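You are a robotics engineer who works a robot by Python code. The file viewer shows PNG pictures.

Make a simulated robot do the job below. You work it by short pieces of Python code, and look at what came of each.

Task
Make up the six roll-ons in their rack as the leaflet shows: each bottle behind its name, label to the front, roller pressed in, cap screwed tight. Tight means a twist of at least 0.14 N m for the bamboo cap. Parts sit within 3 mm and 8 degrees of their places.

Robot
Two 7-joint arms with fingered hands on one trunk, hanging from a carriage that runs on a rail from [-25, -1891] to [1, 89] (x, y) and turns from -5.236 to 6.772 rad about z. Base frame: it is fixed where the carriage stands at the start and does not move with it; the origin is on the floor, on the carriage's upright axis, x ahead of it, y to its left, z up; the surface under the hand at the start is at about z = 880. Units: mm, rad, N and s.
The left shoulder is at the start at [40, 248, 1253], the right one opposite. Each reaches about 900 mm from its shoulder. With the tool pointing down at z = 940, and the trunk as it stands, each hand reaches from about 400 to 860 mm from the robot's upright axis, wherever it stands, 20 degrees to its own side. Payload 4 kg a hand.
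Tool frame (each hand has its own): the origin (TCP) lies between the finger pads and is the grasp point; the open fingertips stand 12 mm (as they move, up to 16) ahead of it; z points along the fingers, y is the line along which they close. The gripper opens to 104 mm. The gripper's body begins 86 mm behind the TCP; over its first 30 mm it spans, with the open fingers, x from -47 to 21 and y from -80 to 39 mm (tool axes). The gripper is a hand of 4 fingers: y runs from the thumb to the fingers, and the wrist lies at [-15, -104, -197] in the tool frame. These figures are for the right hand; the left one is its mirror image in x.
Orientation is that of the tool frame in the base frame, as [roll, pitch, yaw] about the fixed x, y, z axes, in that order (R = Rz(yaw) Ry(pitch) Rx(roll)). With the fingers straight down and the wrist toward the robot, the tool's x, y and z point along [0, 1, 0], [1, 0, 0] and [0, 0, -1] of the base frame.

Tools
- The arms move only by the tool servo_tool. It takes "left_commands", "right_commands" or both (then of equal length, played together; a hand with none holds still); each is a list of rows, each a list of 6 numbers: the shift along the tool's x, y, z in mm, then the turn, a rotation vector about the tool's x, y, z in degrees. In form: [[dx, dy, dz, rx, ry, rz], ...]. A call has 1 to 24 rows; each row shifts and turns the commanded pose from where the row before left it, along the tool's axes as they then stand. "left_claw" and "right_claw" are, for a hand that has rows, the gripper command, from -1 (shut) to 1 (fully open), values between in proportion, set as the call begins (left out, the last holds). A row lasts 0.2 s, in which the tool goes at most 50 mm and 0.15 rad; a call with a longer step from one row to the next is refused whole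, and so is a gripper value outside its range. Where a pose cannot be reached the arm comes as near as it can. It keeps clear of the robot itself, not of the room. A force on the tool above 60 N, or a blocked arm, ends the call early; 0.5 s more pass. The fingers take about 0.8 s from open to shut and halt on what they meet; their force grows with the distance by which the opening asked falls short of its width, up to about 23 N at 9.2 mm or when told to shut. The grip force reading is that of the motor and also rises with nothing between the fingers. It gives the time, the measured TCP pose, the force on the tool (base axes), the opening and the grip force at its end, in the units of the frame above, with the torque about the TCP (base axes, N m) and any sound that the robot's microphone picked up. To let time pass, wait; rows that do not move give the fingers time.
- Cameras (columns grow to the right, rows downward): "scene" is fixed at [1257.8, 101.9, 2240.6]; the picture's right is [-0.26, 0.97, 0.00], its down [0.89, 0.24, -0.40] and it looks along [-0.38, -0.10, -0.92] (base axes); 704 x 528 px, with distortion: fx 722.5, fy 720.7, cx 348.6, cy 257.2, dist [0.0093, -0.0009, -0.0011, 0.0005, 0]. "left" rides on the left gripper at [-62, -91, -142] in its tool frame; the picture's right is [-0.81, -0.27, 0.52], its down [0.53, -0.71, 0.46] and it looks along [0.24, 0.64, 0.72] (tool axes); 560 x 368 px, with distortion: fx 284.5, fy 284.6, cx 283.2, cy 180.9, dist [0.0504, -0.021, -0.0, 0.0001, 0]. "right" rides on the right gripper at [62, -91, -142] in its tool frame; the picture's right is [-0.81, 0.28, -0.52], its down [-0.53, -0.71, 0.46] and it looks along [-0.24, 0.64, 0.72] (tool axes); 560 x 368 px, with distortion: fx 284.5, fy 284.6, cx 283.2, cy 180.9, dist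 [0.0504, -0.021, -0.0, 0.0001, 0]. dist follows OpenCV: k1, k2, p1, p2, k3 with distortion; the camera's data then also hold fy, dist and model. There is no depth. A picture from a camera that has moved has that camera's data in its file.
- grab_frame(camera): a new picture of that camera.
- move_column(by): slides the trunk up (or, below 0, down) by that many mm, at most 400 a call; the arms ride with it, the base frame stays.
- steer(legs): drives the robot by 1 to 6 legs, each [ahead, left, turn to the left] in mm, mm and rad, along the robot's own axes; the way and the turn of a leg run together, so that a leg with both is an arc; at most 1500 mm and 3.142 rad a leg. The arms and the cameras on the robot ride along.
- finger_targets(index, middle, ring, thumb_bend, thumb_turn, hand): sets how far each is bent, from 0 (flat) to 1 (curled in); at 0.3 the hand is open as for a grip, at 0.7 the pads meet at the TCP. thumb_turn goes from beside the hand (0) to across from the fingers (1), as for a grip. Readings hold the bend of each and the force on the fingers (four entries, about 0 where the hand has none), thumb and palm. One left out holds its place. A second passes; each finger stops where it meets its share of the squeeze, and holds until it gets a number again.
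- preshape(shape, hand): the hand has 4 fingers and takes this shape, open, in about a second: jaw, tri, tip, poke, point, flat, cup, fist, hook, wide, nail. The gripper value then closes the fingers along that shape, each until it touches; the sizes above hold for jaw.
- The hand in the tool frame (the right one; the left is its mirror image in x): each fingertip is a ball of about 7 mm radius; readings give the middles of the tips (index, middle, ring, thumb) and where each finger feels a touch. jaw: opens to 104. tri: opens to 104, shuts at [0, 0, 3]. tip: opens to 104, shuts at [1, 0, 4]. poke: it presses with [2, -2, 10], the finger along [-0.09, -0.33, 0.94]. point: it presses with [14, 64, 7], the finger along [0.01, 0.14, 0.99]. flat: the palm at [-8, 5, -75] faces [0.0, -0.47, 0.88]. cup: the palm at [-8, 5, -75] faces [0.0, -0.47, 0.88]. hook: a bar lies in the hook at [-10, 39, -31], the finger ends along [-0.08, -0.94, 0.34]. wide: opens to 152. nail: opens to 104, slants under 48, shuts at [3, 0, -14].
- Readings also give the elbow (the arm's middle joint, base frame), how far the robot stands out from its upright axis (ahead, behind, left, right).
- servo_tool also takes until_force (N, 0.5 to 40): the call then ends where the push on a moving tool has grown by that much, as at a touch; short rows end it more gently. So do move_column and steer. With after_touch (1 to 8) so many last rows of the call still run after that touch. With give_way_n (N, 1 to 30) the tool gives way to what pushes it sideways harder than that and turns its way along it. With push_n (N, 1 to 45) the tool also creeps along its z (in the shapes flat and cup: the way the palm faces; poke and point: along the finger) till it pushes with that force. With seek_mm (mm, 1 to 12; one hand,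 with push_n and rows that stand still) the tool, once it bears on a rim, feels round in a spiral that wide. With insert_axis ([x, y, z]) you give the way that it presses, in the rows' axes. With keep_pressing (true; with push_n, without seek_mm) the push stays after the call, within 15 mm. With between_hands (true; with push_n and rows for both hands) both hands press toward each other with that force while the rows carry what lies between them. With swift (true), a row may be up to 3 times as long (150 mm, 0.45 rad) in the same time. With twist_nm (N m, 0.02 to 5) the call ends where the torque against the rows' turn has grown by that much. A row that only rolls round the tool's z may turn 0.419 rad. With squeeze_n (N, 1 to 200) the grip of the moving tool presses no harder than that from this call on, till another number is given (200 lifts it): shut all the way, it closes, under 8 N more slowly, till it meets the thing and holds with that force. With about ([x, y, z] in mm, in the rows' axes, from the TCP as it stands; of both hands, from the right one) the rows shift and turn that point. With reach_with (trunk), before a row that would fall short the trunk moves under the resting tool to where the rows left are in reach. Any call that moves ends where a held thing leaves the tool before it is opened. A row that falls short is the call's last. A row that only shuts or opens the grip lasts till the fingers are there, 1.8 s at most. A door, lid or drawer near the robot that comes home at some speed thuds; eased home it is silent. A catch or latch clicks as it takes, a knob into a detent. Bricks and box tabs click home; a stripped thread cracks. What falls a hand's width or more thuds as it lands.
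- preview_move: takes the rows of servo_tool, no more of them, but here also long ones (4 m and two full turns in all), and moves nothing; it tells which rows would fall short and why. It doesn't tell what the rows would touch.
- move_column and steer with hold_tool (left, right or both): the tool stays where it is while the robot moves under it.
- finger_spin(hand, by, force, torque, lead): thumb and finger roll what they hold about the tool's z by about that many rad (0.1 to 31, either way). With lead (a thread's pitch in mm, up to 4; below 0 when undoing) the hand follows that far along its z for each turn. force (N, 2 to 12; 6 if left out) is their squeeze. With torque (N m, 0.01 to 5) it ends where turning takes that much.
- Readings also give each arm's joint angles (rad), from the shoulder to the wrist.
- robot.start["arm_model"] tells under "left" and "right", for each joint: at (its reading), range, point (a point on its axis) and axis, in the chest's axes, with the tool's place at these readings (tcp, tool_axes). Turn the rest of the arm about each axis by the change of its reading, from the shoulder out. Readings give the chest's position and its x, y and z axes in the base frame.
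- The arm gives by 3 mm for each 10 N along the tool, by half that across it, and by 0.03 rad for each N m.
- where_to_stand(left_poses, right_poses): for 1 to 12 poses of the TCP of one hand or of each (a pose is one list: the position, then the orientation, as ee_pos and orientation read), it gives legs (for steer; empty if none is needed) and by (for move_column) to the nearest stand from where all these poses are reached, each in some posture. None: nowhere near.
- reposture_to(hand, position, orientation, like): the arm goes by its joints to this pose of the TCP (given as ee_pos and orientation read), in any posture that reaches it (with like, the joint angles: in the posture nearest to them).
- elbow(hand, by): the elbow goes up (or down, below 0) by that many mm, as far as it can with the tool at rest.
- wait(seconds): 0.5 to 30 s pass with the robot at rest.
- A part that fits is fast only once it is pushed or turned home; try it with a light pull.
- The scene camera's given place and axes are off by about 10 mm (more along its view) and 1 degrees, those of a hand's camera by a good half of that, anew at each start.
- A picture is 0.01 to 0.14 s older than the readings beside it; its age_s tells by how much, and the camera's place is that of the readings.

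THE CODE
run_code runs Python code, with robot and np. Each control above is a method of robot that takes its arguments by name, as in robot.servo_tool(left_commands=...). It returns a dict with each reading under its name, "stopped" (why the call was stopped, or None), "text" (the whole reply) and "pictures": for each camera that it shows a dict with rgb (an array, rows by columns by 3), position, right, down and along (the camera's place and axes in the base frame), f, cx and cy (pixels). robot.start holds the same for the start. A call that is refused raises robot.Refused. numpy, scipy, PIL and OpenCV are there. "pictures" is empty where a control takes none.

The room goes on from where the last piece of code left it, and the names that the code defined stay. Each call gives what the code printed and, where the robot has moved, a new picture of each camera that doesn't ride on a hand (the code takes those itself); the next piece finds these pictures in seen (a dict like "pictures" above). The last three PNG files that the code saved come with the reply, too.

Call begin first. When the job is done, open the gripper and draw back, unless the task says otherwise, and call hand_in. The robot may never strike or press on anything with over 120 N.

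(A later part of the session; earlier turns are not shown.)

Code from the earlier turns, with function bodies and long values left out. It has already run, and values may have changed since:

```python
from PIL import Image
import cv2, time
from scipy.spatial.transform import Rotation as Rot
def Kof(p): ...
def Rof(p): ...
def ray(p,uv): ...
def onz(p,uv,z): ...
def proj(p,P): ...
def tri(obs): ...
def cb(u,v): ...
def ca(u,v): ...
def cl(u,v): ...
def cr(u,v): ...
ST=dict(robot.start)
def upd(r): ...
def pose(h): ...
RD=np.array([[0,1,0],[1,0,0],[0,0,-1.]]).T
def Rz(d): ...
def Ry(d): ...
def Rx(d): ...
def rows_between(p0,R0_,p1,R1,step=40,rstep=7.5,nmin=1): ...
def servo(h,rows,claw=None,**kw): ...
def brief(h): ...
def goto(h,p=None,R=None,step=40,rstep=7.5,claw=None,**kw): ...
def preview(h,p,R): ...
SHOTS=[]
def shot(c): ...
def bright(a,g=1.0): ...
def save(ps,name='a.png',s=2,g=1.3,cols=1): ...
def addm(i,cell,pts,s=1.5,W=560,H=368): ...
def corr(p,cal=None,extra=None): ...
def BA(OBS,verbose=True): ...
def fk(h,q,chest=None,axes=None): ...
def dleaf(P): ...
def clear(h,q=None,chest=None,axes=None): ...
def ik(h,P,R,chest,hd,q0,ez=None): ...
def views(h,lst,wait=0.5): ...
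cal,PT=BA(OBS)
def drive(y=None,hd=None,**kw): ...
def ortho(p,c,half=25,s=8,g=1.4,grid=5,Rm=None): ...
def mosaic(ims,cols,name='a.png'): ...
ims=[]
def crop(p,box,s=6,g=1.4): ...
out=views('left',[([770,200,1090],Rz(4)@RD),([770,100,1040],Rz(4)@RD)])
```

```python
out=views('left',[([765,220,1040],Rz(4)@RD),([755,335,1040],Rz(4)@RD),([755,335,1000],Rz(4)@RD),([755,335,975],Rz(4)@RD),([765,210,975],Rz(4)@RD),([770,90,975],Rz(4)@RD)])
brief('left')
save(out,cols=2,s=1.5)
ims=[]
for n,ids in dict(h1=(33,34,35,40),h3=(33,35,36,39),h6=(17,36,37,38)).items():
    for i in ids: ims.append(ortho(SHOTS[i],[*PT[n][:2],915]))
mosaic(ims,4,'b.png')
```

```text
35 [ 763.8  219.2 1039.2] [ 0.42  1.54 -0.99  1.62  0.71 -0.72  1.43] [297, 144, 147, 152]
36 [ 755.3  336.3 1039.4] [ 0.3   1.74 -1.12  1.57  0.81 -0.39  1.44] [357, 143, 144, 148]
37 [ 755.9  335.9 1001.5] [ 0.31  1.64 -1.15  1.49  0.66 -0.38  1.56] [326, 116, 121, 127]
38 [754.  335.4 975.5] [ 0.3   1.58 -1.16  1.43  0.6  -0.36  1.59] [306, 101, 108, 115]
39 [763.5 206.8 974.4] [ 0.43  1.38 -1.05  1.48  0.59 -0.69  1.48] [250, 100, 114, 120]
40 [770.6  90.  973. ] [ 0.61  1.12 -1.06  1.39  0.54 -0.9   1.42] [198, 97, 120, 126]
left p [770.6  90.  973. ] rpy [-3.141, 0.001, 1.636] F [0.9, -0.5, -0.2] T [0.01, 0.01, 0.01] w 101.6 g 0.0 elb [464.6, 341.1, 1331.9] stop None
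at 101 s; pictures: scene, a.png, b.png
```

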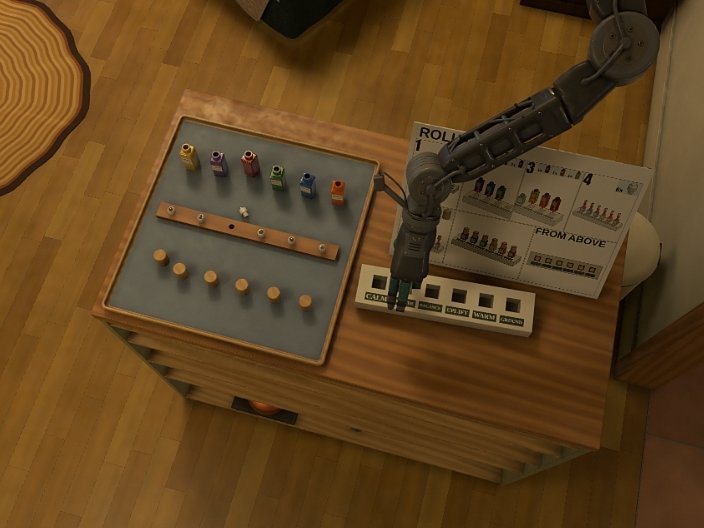

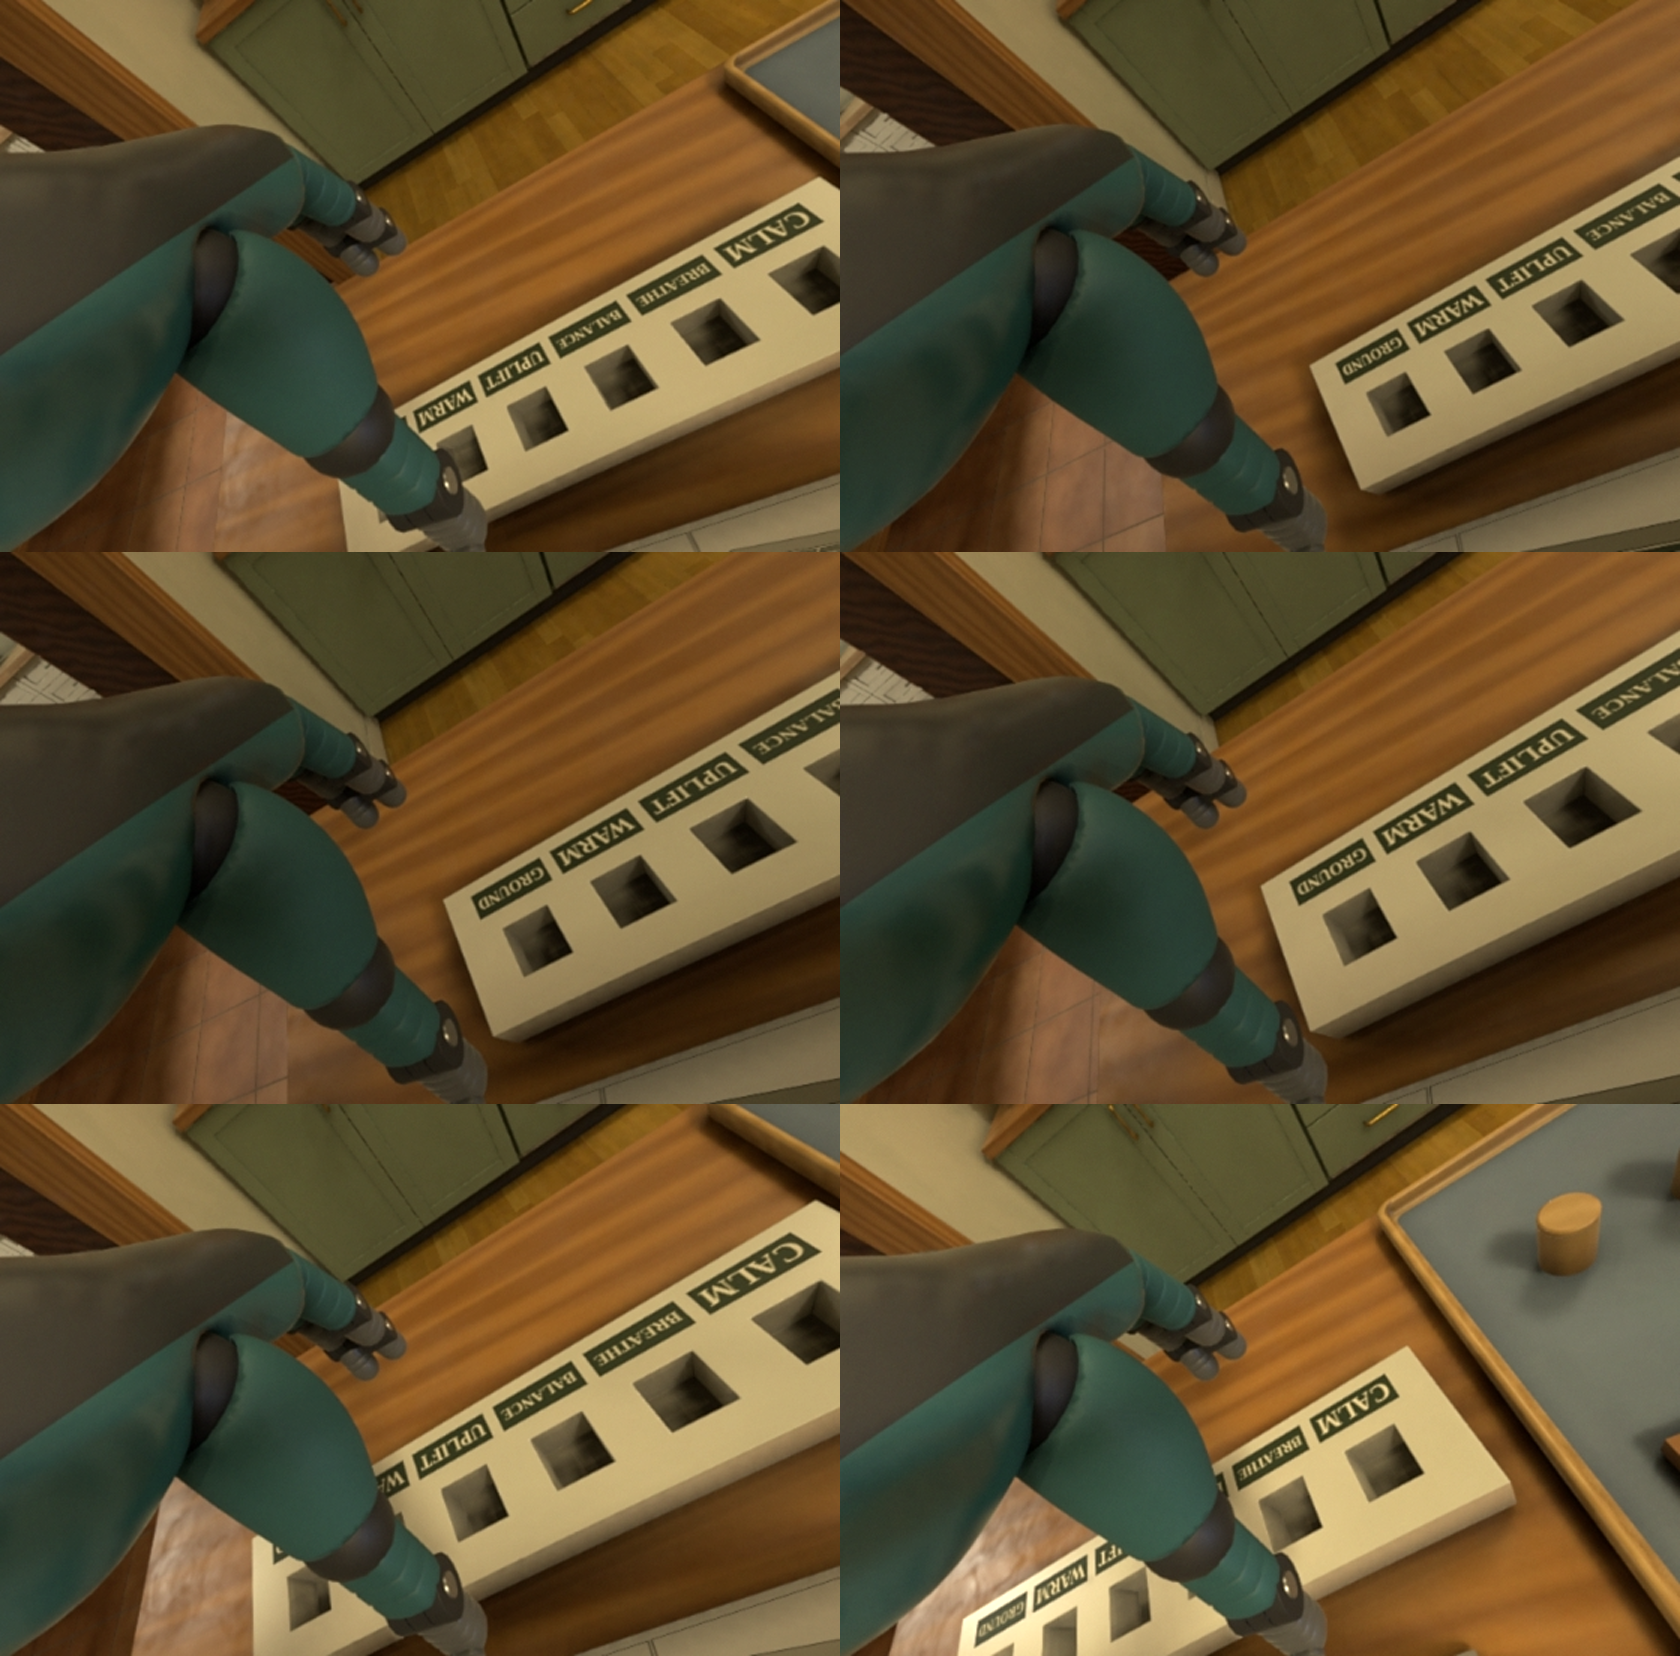

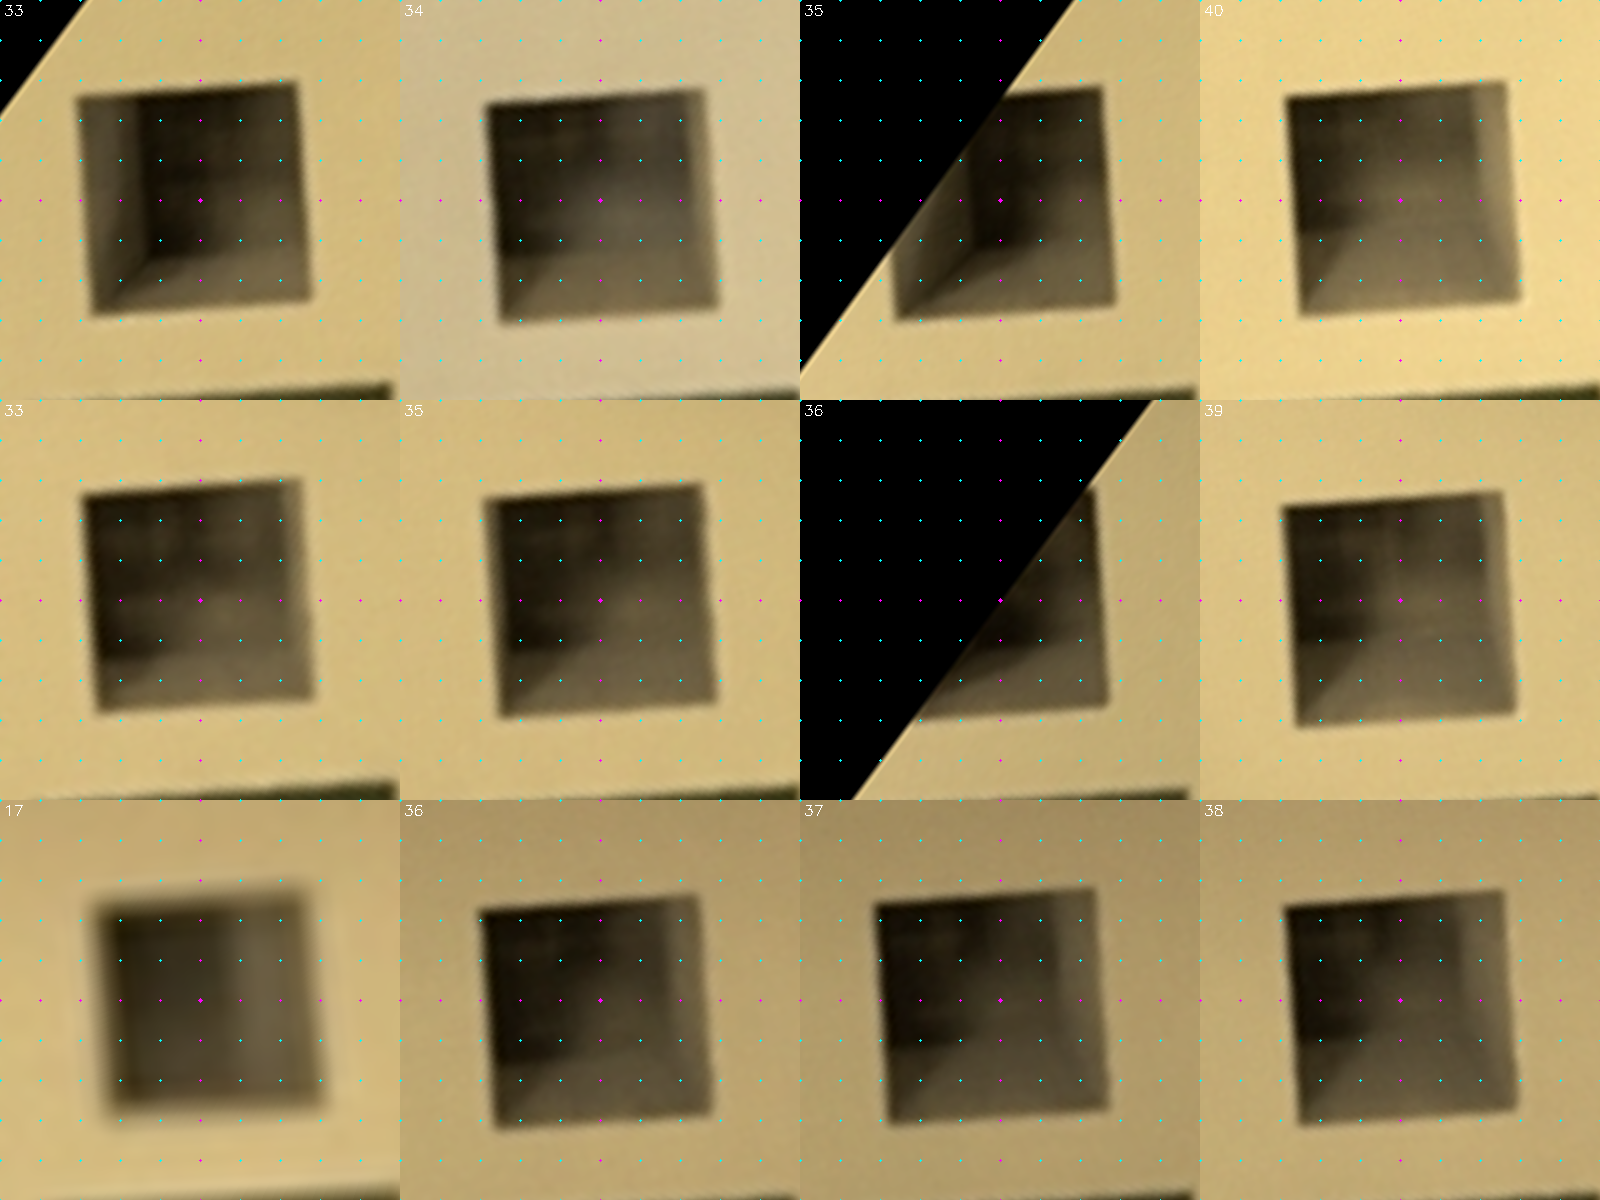

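```python
def fit_hole(p,c,z=915):
    im=ortho(p,[c[0],c[1],z],half=20,s=8,g=1,grid=0); im[:20,:30]=im[25,25]
    g=im.astype(float).sum(2)
    if (g<5).sum()>20: return None
    bg=np.median(np.r_[g[:,:8].ravel(),g[:,-8:].ravel()])
    m=(g<bg*0.8).astype(np.uint8); n,lab=cv2.connectedComponents(m); k=lab[160,160]
    if k==0: return None
    ys,xs=np.nonzero(lab==k); (u,v),(w,h),a=cv2.minAreaRect(np.c_[xs,ys].astype(np.float32))
    if not(25<w/8<30 and 25<h/8<30): return None
    return c[0]+(v+.5)/8-20,c[1]+(u+.5)/8-20,w/8,h/8,(-a+45)%90-45
rec=[]
for k in range(6):
    for i in range(33,41):
        f=fit_hole(SHOTS[i],PT['h%d'%(k+1)])
        if f: rec.append((k,i)+f)
rec=np.array(rec); print(rec)
cx=np.polyfit(rec[:,0],rec[:,2],1); cy=np.polyfit(rec[:,0],rec[:,3],1)
HOLE=np.array([[np.polyval(cx,k),np.polyval(cy,k)] for k in range(6)]); RYAW=np.degrees(np.arctan2(-cx[0],cy[0])); print(HOLE,RYAW,np.hypot(cx[0],cy[0]))
STILL=[0.,0,0,0,0,0]
def fine(h,P,R,n=3,tol=0.6,rtol=0.3):
    P=np.array(P,float)
    for i in range(n):
        p0,R0_=pose(h); e=np.linalg.norm(P-p0); a=np.degrees(Rot.from_matrix(R0_.T@R).magnitude())
        if e<tol and a<rtol: break
        r=servo(h,rows_between(p0,R0_,P,R,15,4)+[STILL,STILL])
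        if r['stopped']: print('STOP',r['stopped']); break
def claw(h,w,n=3,**kw):
    return servo(h,[STILL]*n,claw=np.clip(w/52-1,-1,1),**kw)
def hand(h='left'):
    print('w',ST[h+'_gripper_width'],'g',ST[h+'_grasp_force'],'ff',ST[h+'_finger forces'],'tips',ST[h+'_fingertips'])
goto('left',[770,90,1090],Rz(4)@RD)
drive(-290); brief('left')
claw('left',52); hand()
B=PT['purple']
goto('left',[B[0],B[1],1040],Rz(3)@RD); goto('left',[B[0],B[1],985],Rz(3)@RD); fine('left',[B[0],B[1],985],Rz(3)@RD); brief('left')
p=shot('left'); save(p); mosaic([ortho(p,[B[0],B[1],958.5]),ortho(p,[B[0],B[1],946])],2,'b.png')
```

```text
[[  0.    33.   770.05  51.1   28.11  28.35   3.96]
 [  0.    34.   771.    51.94  28.27  28.1    3.9 ]
 [  0.    40.   770.05  52.08  28.1   28.15   4.06]
 [  1.    33.   766.52 103.41  28.22  28.31   4.06]
 [  1.    34.   767.51 104.22  28.34  28.22   3.76]
 [  1.    35.   767.11 103.84  28.22  28.2    3.88]
 [  1.    39.   768.13 103.18  28.28  28.36   3.89]
 [  2.    33.   763.01 155.61  28.28  28.09   3.84]
 [  2.    35.   763.53 156.07  28.21  28.09   3.88]
 [  2.    39.   764.63 155.81  28.35  28.2    3.84]
 [  3.    33.   759.36 207.98  28.28  28.33   4.11]
 [  3.    35.   759.97 208.33  28.34  28.27   3.72]
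 [  3.    36.   760.5  207.07  28.22  28.21   3.9 ]
 [  3.    37.   759.96 205.56  28.4   28.57   3.91]
 [  3.    38.   760.11 207.7   28.12  28.27   4.24]
 [  3.    39.   761.15 208.45  28.43  28.37   3.65]
 [  4.    36.   757.01 259.21  28.27  28.17   3.96]
 [  4.    37.   756.4  258.23  28.51  28.44   3.88]
 [  4.    38.   756.61 259.75  28.27  28.05   3.81]
 [  5.    36.   753.44 311.41  28.34  28.24   3.92]
 [  5.    37.   752.77 310.85  28.52  28.44   4.15]
 [  5.    38.   752.99 311.96  28.2   28.12   3.86]]
[[770.62  51.79]
 [767.14 103.69]
 [763.65 155.59]
 [760.16 207.48]
 [756.67 259.38]
 [753.18 311.28]] 3.847081864415103 52.01567284471315
drive [-2.5, -292.5, -0.733] [-4.8, -291.5, 1454.8] None
left p [ 767.  -245.7 1090.7] rpy [-3.138, -0.001, 1.64] F [0.4, 0.0, -0.4] T [0.02, 0.0, 0.01] w 101.6 g 0.1 elb [458.8, 36.1, 1377.3] stop None
w 51.9 g 0.1 ff [0.0, 0.0, 0.0, 0.0, 0.1, 0.0] tips [[-9.1, 32.8, 3.9], [8.2, 32.8, 4.9], [25.3, -6.9, -55.5], [-0.2, -33.4, 2.7]]
left p [ 599.3 -329.   984.7] rpy [-3.137, -0.001, 1.618] F [-0.1, -0.4, -0.5] T [0.01, -0.02, -0.04] w 52.0 g 0.0 elb [451.2, 6.2, 1312.5] stop None
at 111 s; pictures: scene, a.png, b.png
```

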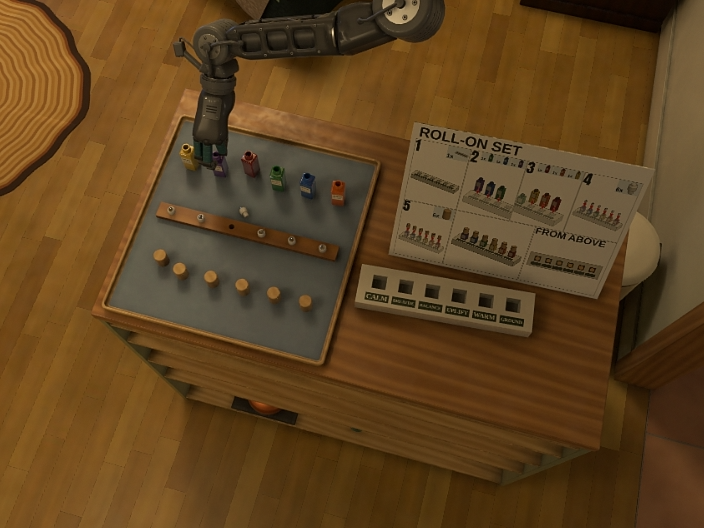

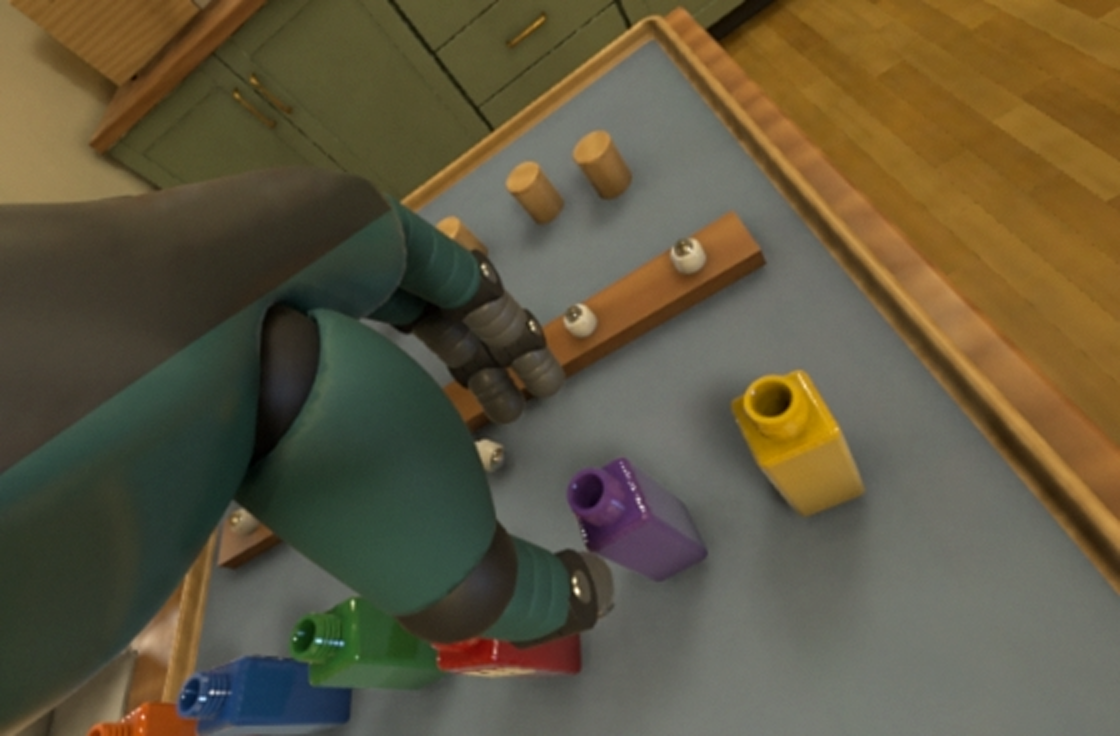

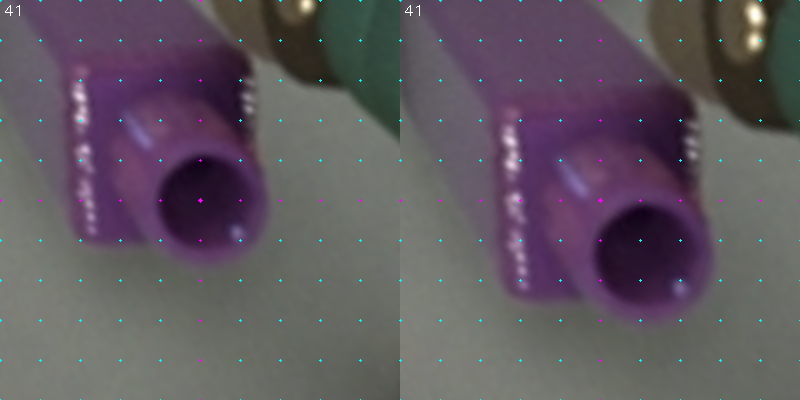

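```python
def totool(p,uv,zt):
    q=corr(p); o,d=ray(q,uv); o=p['tR'].T@(o-p['tp']); d=p['tR'].T@d; return o+d*(zt-o[2])/d[2]
def orthoT(p,zt,c=(0,0),**kw):
    # plane normal to the tool z; picture right = tool +x, down = tool +y
    return ortho(p,p['tp']+p['tR']@np.array([c[0],c[1],zt]),Rm=(p['tR'][:,0],p['tR'][:,1]),**kw)
T=[600.4,-329.8,939]
goto('left',T,Rz(3)@RD,step=10,until_force=4); fine('left',T,Rz(3)@RD); brief('left')
p0=shot('left')
r=claw('left',0,n=6,squeeze_n=12); hand(); brief('left'); print(r['text'][-600:])
p1=shot('left'); save([p0,p1],cols=2,s=1.5)
mosaic([orthoT(p0,-19.5),orthoT(p1,-19.5)],2,'b.png')
```

```text
left p [ 600.7 -331.2  939.6] rpy [-3.137, 0.0, 1.627] F [-0.7, 0.2, -0.1] T [-0.01, -0.01, 0.02] w 52.0 g 0.0 elb [441.1, -7.0, 1288.1] stop None
w 19.4 g 11.6 ff [6.2, 6.3, 0.0, 0.0, 12.4, 0.1] tips [[-9.0, 15.6, 4.4], [7.8, 15.3, 4.6], [25.3, -4.7, -64.3], [-0.2, -19.2, 2.7]]
left p [ 600.6 -331.1  939.3] rpy [-3.137, 0.0, 1.627] F [-0.2, -0.6, -0.3] T [0.0, 0.01, -0.01] w 19.4 g 11.6 elb [441.1, -7.0, 1288.1] stop None
.3, 0.93, 0.95, 0.3, 0.97]
right_finger forces: [0.1, 0.0, 0.0, 0.0, 0.1, 0.1]
right_fingertips: [[0.8, 58.2, 1.6], [-8.9, -3.7, -46.6], [-24.8, -7.2, -55.6], [-0.6, -59.6, 2.5]]
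right_joint angles: [0.248, 2.159, -0.298, 2.215, 1.655, -0.667, 0.644]
right_elbow: [-331.6, -697.1, 1627.2]
left joints allow a turn about the tool's z of: [1.047, -1.92]
trunk travel left (down, up): [-577.0, 186.0]
robot x, y, heading: [-4.3, -292.2, -0.732]
stands out: [520.0, 94.0, 588.0, 603.0]
chest position: [-3.4, -291.8, 1453.0]
chest axes: [[0.7445, -0.6676, 0.0], [0.6676, 0.7445, 0.0], [0.0001, 0.0, 1.0]]
at 118 s; pictures: scene, a.png, b.png
```

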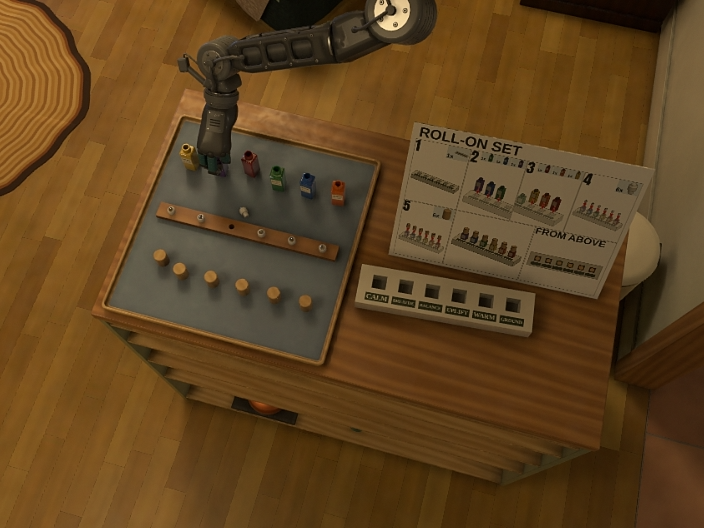

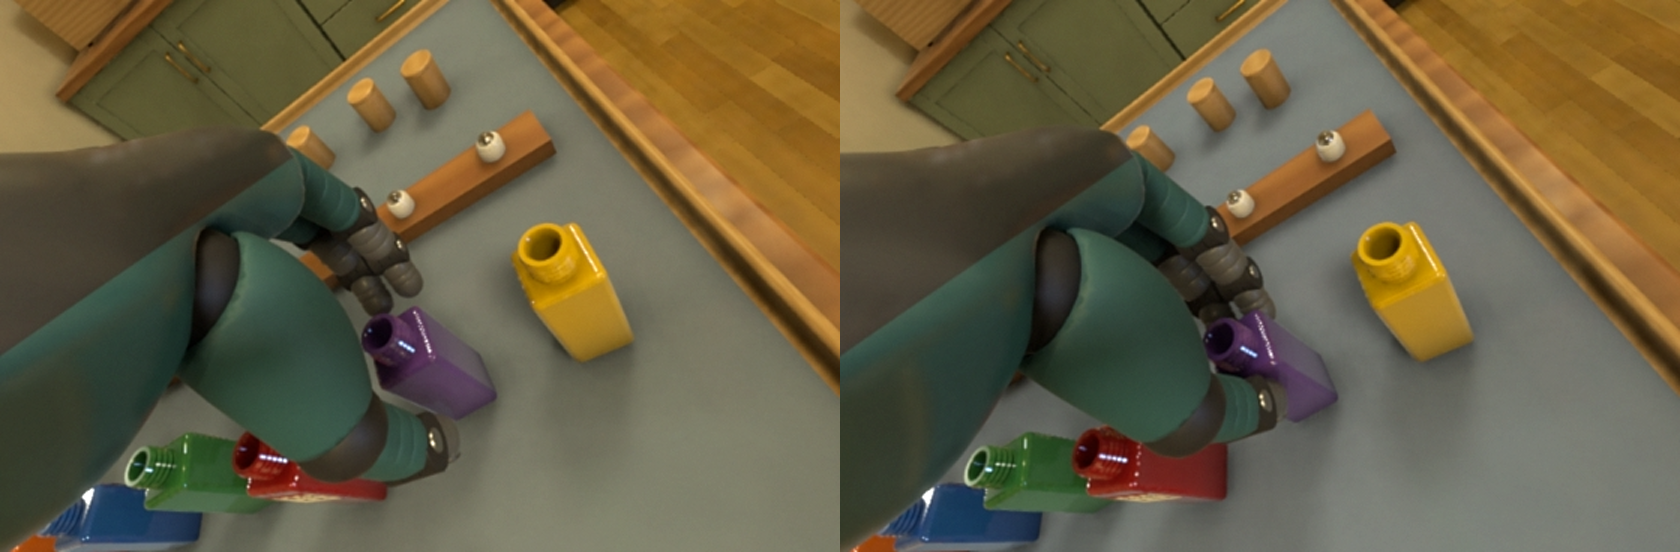

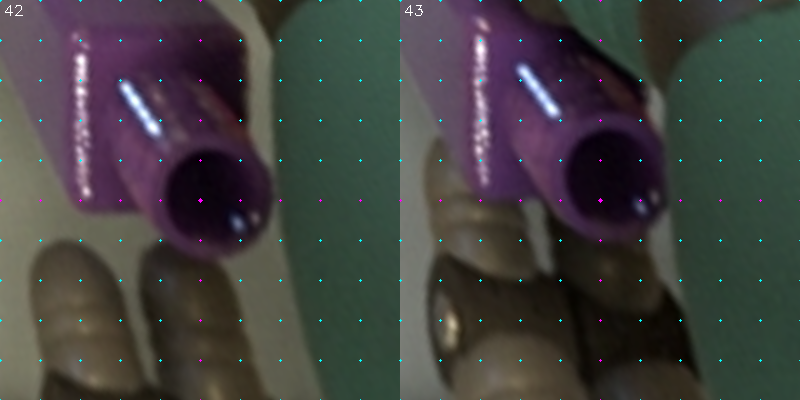

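```python
def m15(u,v): return ((u%840+.5)/1.5-.5,(v%552+.5)/1.5-.5)
q=corr(p0)
for z in (882,884,886,888):
    print(z,[onz(q,m15(*uv),z)[:2].round(1).tolist() for uv in [(633,342),(585,361),(496,398),(458,418)]])
goto('left',[600.6,-331,960],Rz(3)@RD,step=7); goto('left',[600.6,-331,1020],Rz(3)@RD,step=20); upd(robot.wait(seconds=0.5)); brief('left'); hand()
def circ(c,r,R=np.eye(3),n=36):
    a=np.linspace(0,2*np.pi,n+1); return np.array(c)+(np.c_[r*np.cos(a),r*np.sin(a),0*a])@R.T
def bottle_lines(top,R,hw=12.0,H=73.0,hn=12.5):
    # top = mouth centre; R's z points up the bottle
    top=np.array(top); sq=np.array([[1,1],[1,-1],[-1,-1],[-1,1],[1,1]])*hw
    L=[circ(top,5.5,R),circ(top,7.7,R)]
    for z in (-hn,-H): L.append(top+np.c_[sq,[z]*5]@R.T)
    for c in sq[:4]: L.append(top+np.array([[*c,-hn],[*c,-H]])@R.T)
    return L
def overlay(p,L,center=None,half=60,s=6,g=1.6,col=(0,255,0)):
    q=corr(p); uvs=[proj(q,l) for l in L]
    c=np.vstack(uvs).mean(0) if center is None else proj(q,center)[0]
    M=np.array([[s,0,(half-c[0])*s],[0,s,(half-c[1])*s]],float)
    im=cv2.warpAffine(bright(p['rgb'],g),M,(2*half*s,2*half*s),flags=cv2.INTER_CUBIC)
    for uv in uvs: cv2.polylines(im,[np.round((uv@M[:,:2].T+M[:,2])*16).astype(np.int32)],False,col,1,cv2.LINE_AA,4)
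    cv2.putText(im,str(p['id']),(3,15),0,.5,(255,255,255),1)
    return im
def T2B(p,L): return [p['tp']+l@p['tR'].T for l in L]
FL=np.diag([1,-1,-1.])
p2=shot('left')
mosaic([overlay(p0,T2B(p0,bottle_lines([1.6,-.6,-19.3],FL))),overlay(p2,T2B(p2,bottle_lines([1.6,-2.5,-19.3],FL)))],2)
```

```text
882 [[587.7, -405.2], [588.7, -384.2], [590.4, -340.5], [589.5, -319.2]]
884 [[586.9, -405.1], [588.0, -384.3], [589.7, -341.0], [588.7, -320.0]]
886 [[586.2, -405.0], [587.2, -384.4], [588.9, -341.6], [588.0, -320.8]]
888 [[585.4, -404.9], [586.5, -384.6], [588.1, -342.2], [587.2, -321.6]]
left p [ 601.1 -330.7 1019.2] rpy [3.137, -0.002, 1.626] F [1.1, 0.1, -1.1] T [-0.01, 0.0, 0.01] w 19.2 g 12.4 elb [453.6, 7.7, 1320.7] stop None
w 19.2 g 12.4 ff [6.1, 6.0, 0.1, 0.0, 12.4, 0.1] tips [[-9.0, 15.6, 4.4], [7.8, 15.3, 4.6], [25.3, -4.7, -64.3], [-0.2, -19.2, 2.7]]
at 121 s; pictures: scene, a.png
```

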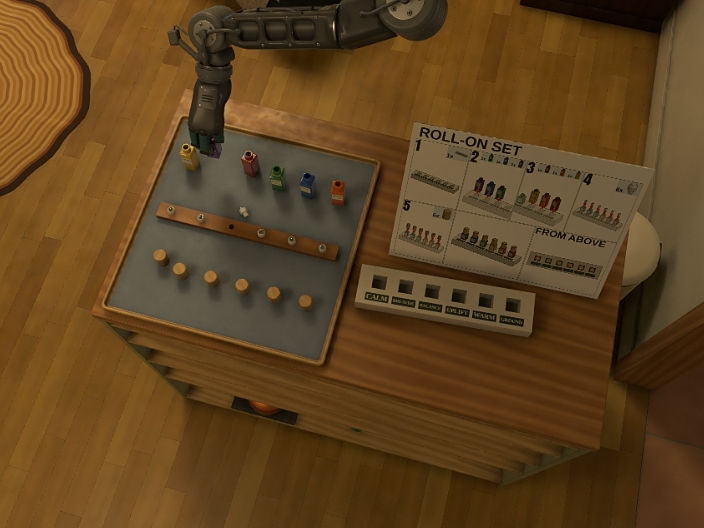

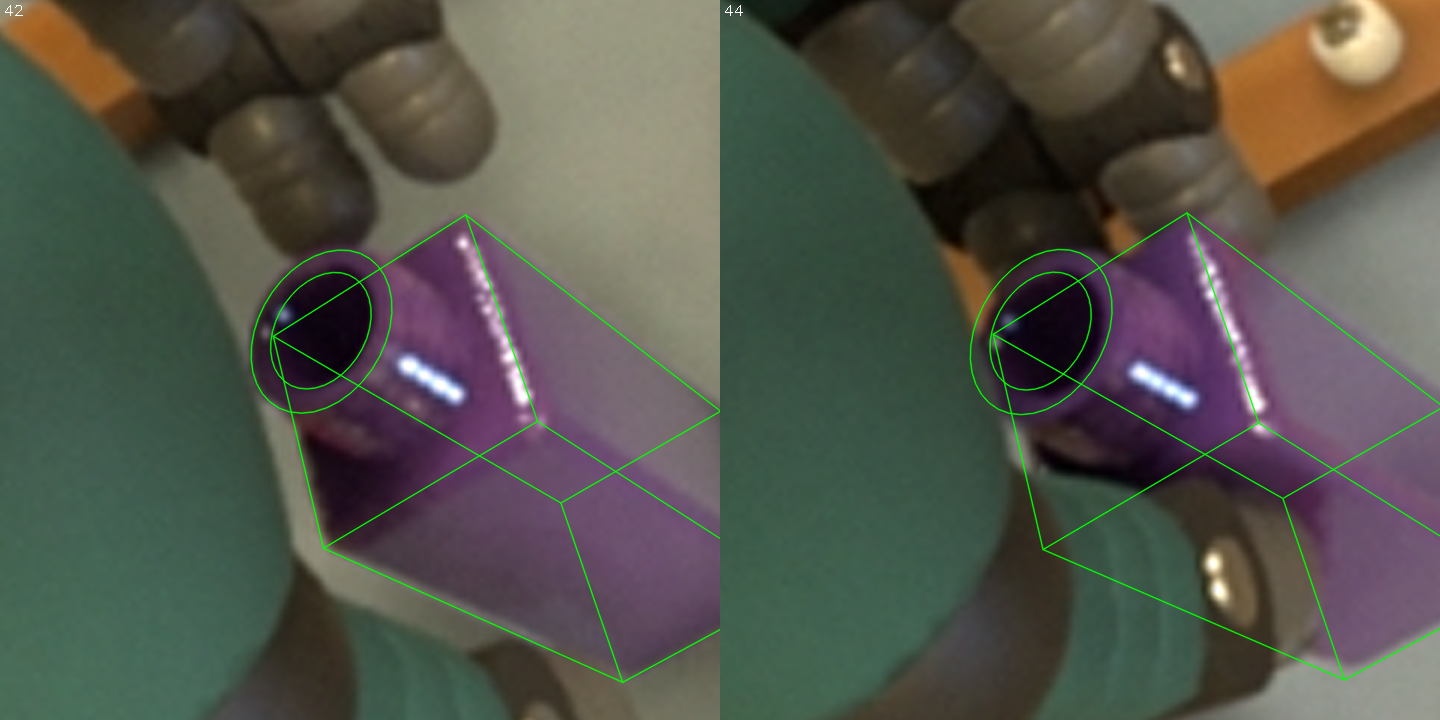

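```python
def toK(R=None):
    p,R0_=pose('left'); R=Rz(RYAW)@RD if R is None else R
    if p[2]<1020: goto('left',[p[0],p[1],1020],R0_,step=20)
    goto('left',[765,-240,1090],R,step=30); drive(40); print(clear('left'))
def toT(y=-290):
    p,R0_=pose('left')
    goto('left',[p[0],p[1],max(p[2],1040)],R0_,step=20); goto('left',[770,100,1090],Rz(RYAW)@RD); drive(y)
def hole_lines(k,z=915,hw=13.8):
    sq=np.array([[1,1],[1,-1],[-1,-1],[-1,1],[1,1]])*hw
    return [np.array([*HOLE[k],z])+np.c_[sq,[0]*5]@Rz(RYAW).T]
RK=Rz(RYAW)@RD
toK()
off=np.array([1.6,-2.2,0])
P=np.array([*HOLE[0],915+54+8])-RK@off
goto('left',[P[0],P[1],1030],RK); goto('left',P,RK,step=15); fine('left',P,RK); brief('left'); print(P,clear('left'))
p=shot('left')
mosaic([overlay(p,T2B(p,bottle_lines([1.6,-2.5,-19.3],FL))+hole_lines(0),center=p['tp']-[0,0,25],half=80,s=6)],1)
```

```text
drive [-1.3, 34.4, -0.723] [-0.0, 36.7, 1452.4] None
[247, 179, 181, 181]
left p [773.1  50.3 976.8] rpy [-3.141, -0.003, 1.638] F [-0.3, 0.7, -0.9] T [-0.01, 0.0, 0.01] w 19.4 g 11.6 elb [463.2, 310.5, 1309.4] stop None
[772.93  50.34 977.  ] [180, 93, 121, 127]
at 130 s; pictures: scene, a.png
```

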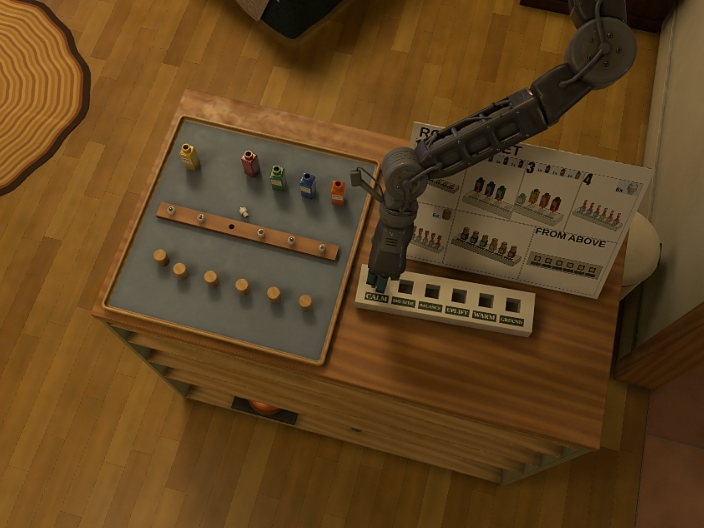

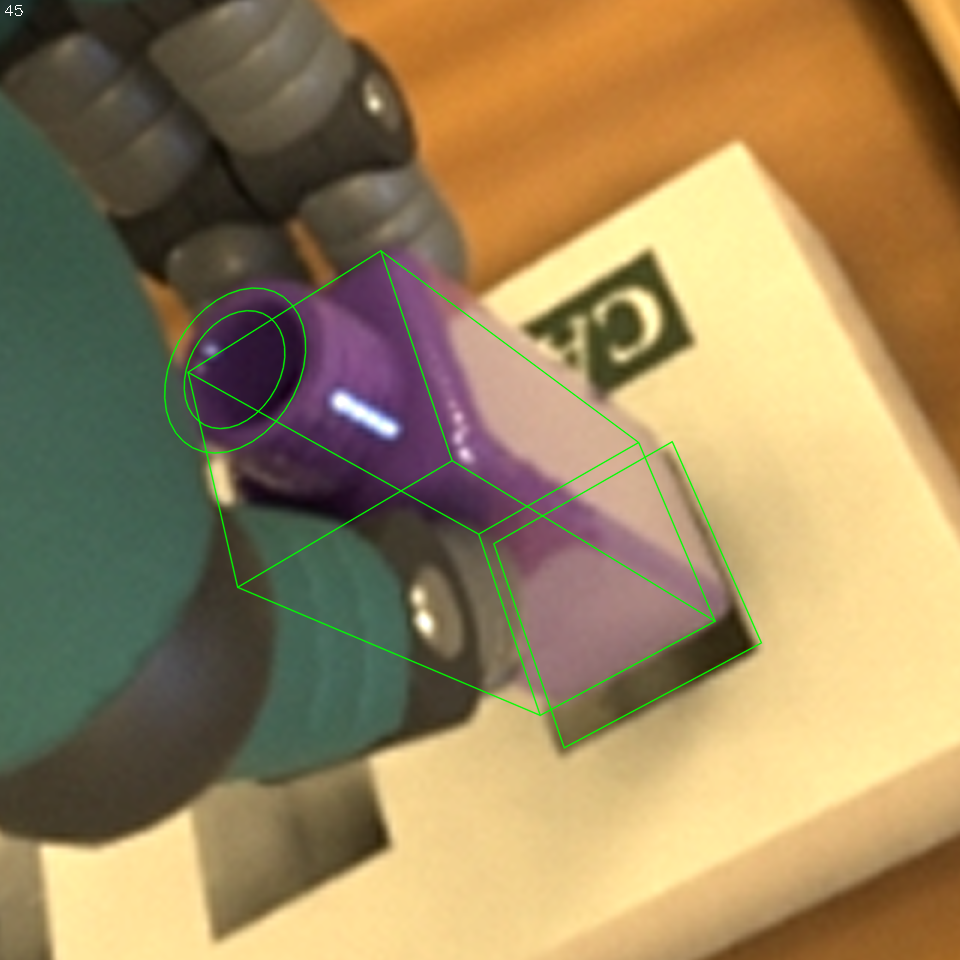

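```python
pb=shot('left'); hand()
mosaic([orthoT(x,z) for x in (p0,p2,pb) for z in (-19.3,-7,53.7)],3)
```

```text
w 19.4 g 11.6 ff [6.7, 6.2, 0.0, 0.0, 12.9, 0.0] tips [[-9.0, 15.6, 4.4], [7.9, 16.5, 3.5], [25.1, -4.0, -66.3], [-0.5, -19.9, 3.6]]
at 130 s; pictures: a.png
```

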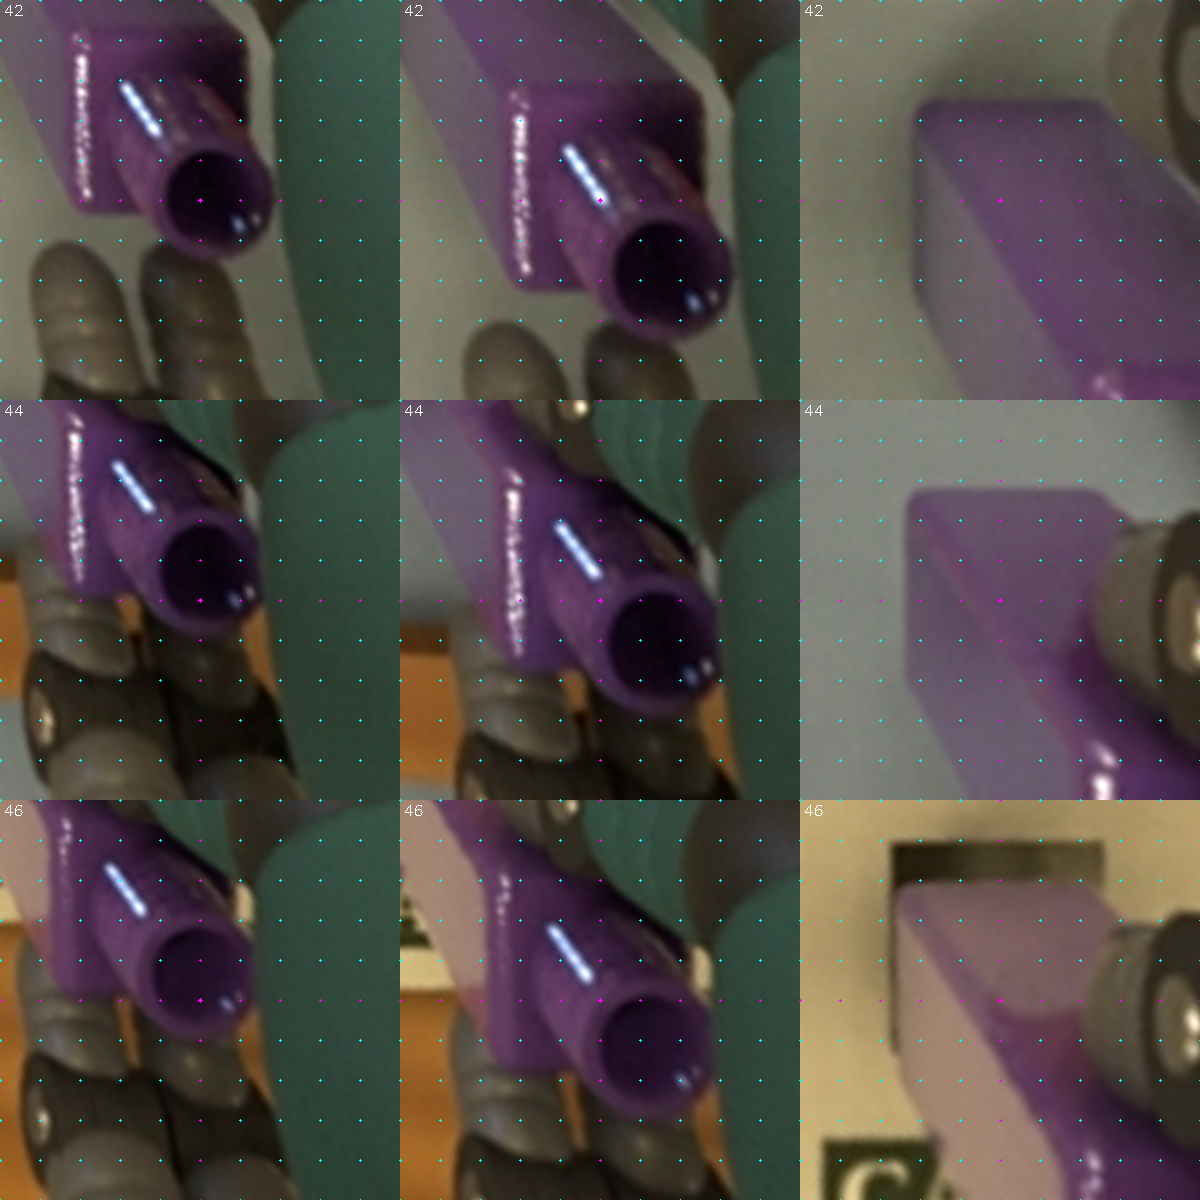

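```python
for c in ('left','right'):
    A=[];Rs=[]
    for p in SHOTS:
        if p['cam']==c:
            A.append(p['tR'].T@(p['position']-p['tp'])); Rs.append(p['tR'].T@Rof(p))
    A=np.array(A); Rm=Rot.from_matrix(Rs).mean(); E=np.degrees((Rot.from_matrix(Rs)*Rm.inv()).as_rotvec())
    print(c,A.mean(0),A.std(0),E.std(0))
    if c=='left': print(np.c_[[p['id'] for p in SHOTS if p['cam']==c],A,E])
print(SHOTS[45]['position'],SHOTS[46]['position'])
for i in range(4):
    r=upd(robot.wait(seconds=0.5)); g=robot.grab_frame(camera='left')['pictures']['left']; print(r['left_ee_pos'],r['left_orientation'],g['position'],np.array(g['along']).round(4).tolist())
```

```text
left [ -63.03  -90.37 -141.34] [0.71 0.77 0.94] [0.06 0.07 0.07]
[[   0.    -61.87  -90.47 -142.05    0.      0.05    0.  ]
 [   3.    -63.97  -91.56 -142.25    0.08    0.09   -0.12]
 [  16.    -62.57  -90.17 -141.25    0.06    0.05   -0.03]
 [  17.    -63.24  -90.13 -141.4    -0.01   -0.03   -0.05]
 [  18.    -63.39  -89.5  -140.35   -0.02    0.08   -0.02]
 [  22.    -63.21  -90.72 -142.42   -0.08    0.17   -0.13]
 [  24.    -64.47  -90.27 -141.53   -0.07   -0.06   -0.02]
 [  25.    -62.13  -89.49 -139.31   -0.06    0.02    0.09]
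 [  26.    -62.82  -90.45 -139.5    -0.06    0.05   -0.  ]
 [  27.    -64.02  -90.61 -140.33   -0.08    0.05   -0.06]
 [  28.    -63.43  -88.99 -139.82    0.01   -0.01    0.05]
 [  29.    -63.01  -89.97 -140.8     0.07    0.02    0.04]
 [  30.    -62.43  -89.5  -142.05    0.02   -0.02    0.05]
 [  31.    -62.69  -90.3  -140.4    -0.05    0.08   -0.02]
 [  32.    -63.76  -89.46 -142.84    0.05    0.03   -0.  ]
 [  33.    -63.88  -91.2  -141.74    0.08   -0.07    0.05]
 [  34.    -62.08  -89.83 -140.3    -0.02   -0.08    0.1 ]
 [  35.    -63.56  -90.4  -140.81    0.05    0.13   -0.  ]
 [  36.    -63.06  -90.81 -141.75   -0.08   -0.01    0.22]
 [  37.    -63.57  -92.35 -142.71    0.02   -0.15    0.07]
 [  38.    -62.63  -89.35 -140.89    0.01   -0.09   -0.02]
 [  39.    -62.72  -88.98 -141.9     0.06   -0.02    0.07]
 [  40.    -63.29  -90.39 -142.68    0.03   -0.05   -0.01]
 [  41.    -63.49  -90.46 -142.45   -0.08   -0.1    -0.06]
 [  42.    -61.62  -91.05 -141.48   -0.07   -0.08    0.02]
 [  43.    -61.72  -91.06 -141.48   -0.05   -0.06    0.01]
 [  44.    -62.45  -91.05 -141.24    0.04   -0.07   -0.14]
 [  45.    -63.41  -91.08 -141.54    0.06    0.03   -0.04]
 [  46.    -63.41  -91.08 -141.54    0.06    0.03   -0.04]]
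right [  63.46  -90.86 -142.2 ] [1.02 1.22 0.84] [0.07 0.07 0.05]
[ 686.6  -19.5 1118.2] [ 686.6  -19.5 1118.2]
[773.1, 50.1, 976.8] [-3.141, -0.003, 1.638] [ 686.6  -19.6 1118.2] [0.6251, 0.289, -0.7252]
[773.1, 50.1, 976.8] [-3.141, -0.003, 1.638] [ 686.6  -19.6 1118.2] [0.625, 0.289, -0.7252]
[773.1, 50.1, 976.8] [-3.141, -0.003, 1.638] [ 686.6  -19.5 1118.2] [0.625, 0.289, -0.7252]
[773.1, 50.1, 976.8] [-3.141, -0.003, 1.638] [ 686.6  -19.5 1118.2] [0.625, 0.289, -0.7252]
at 132 s; pictures: scene
```

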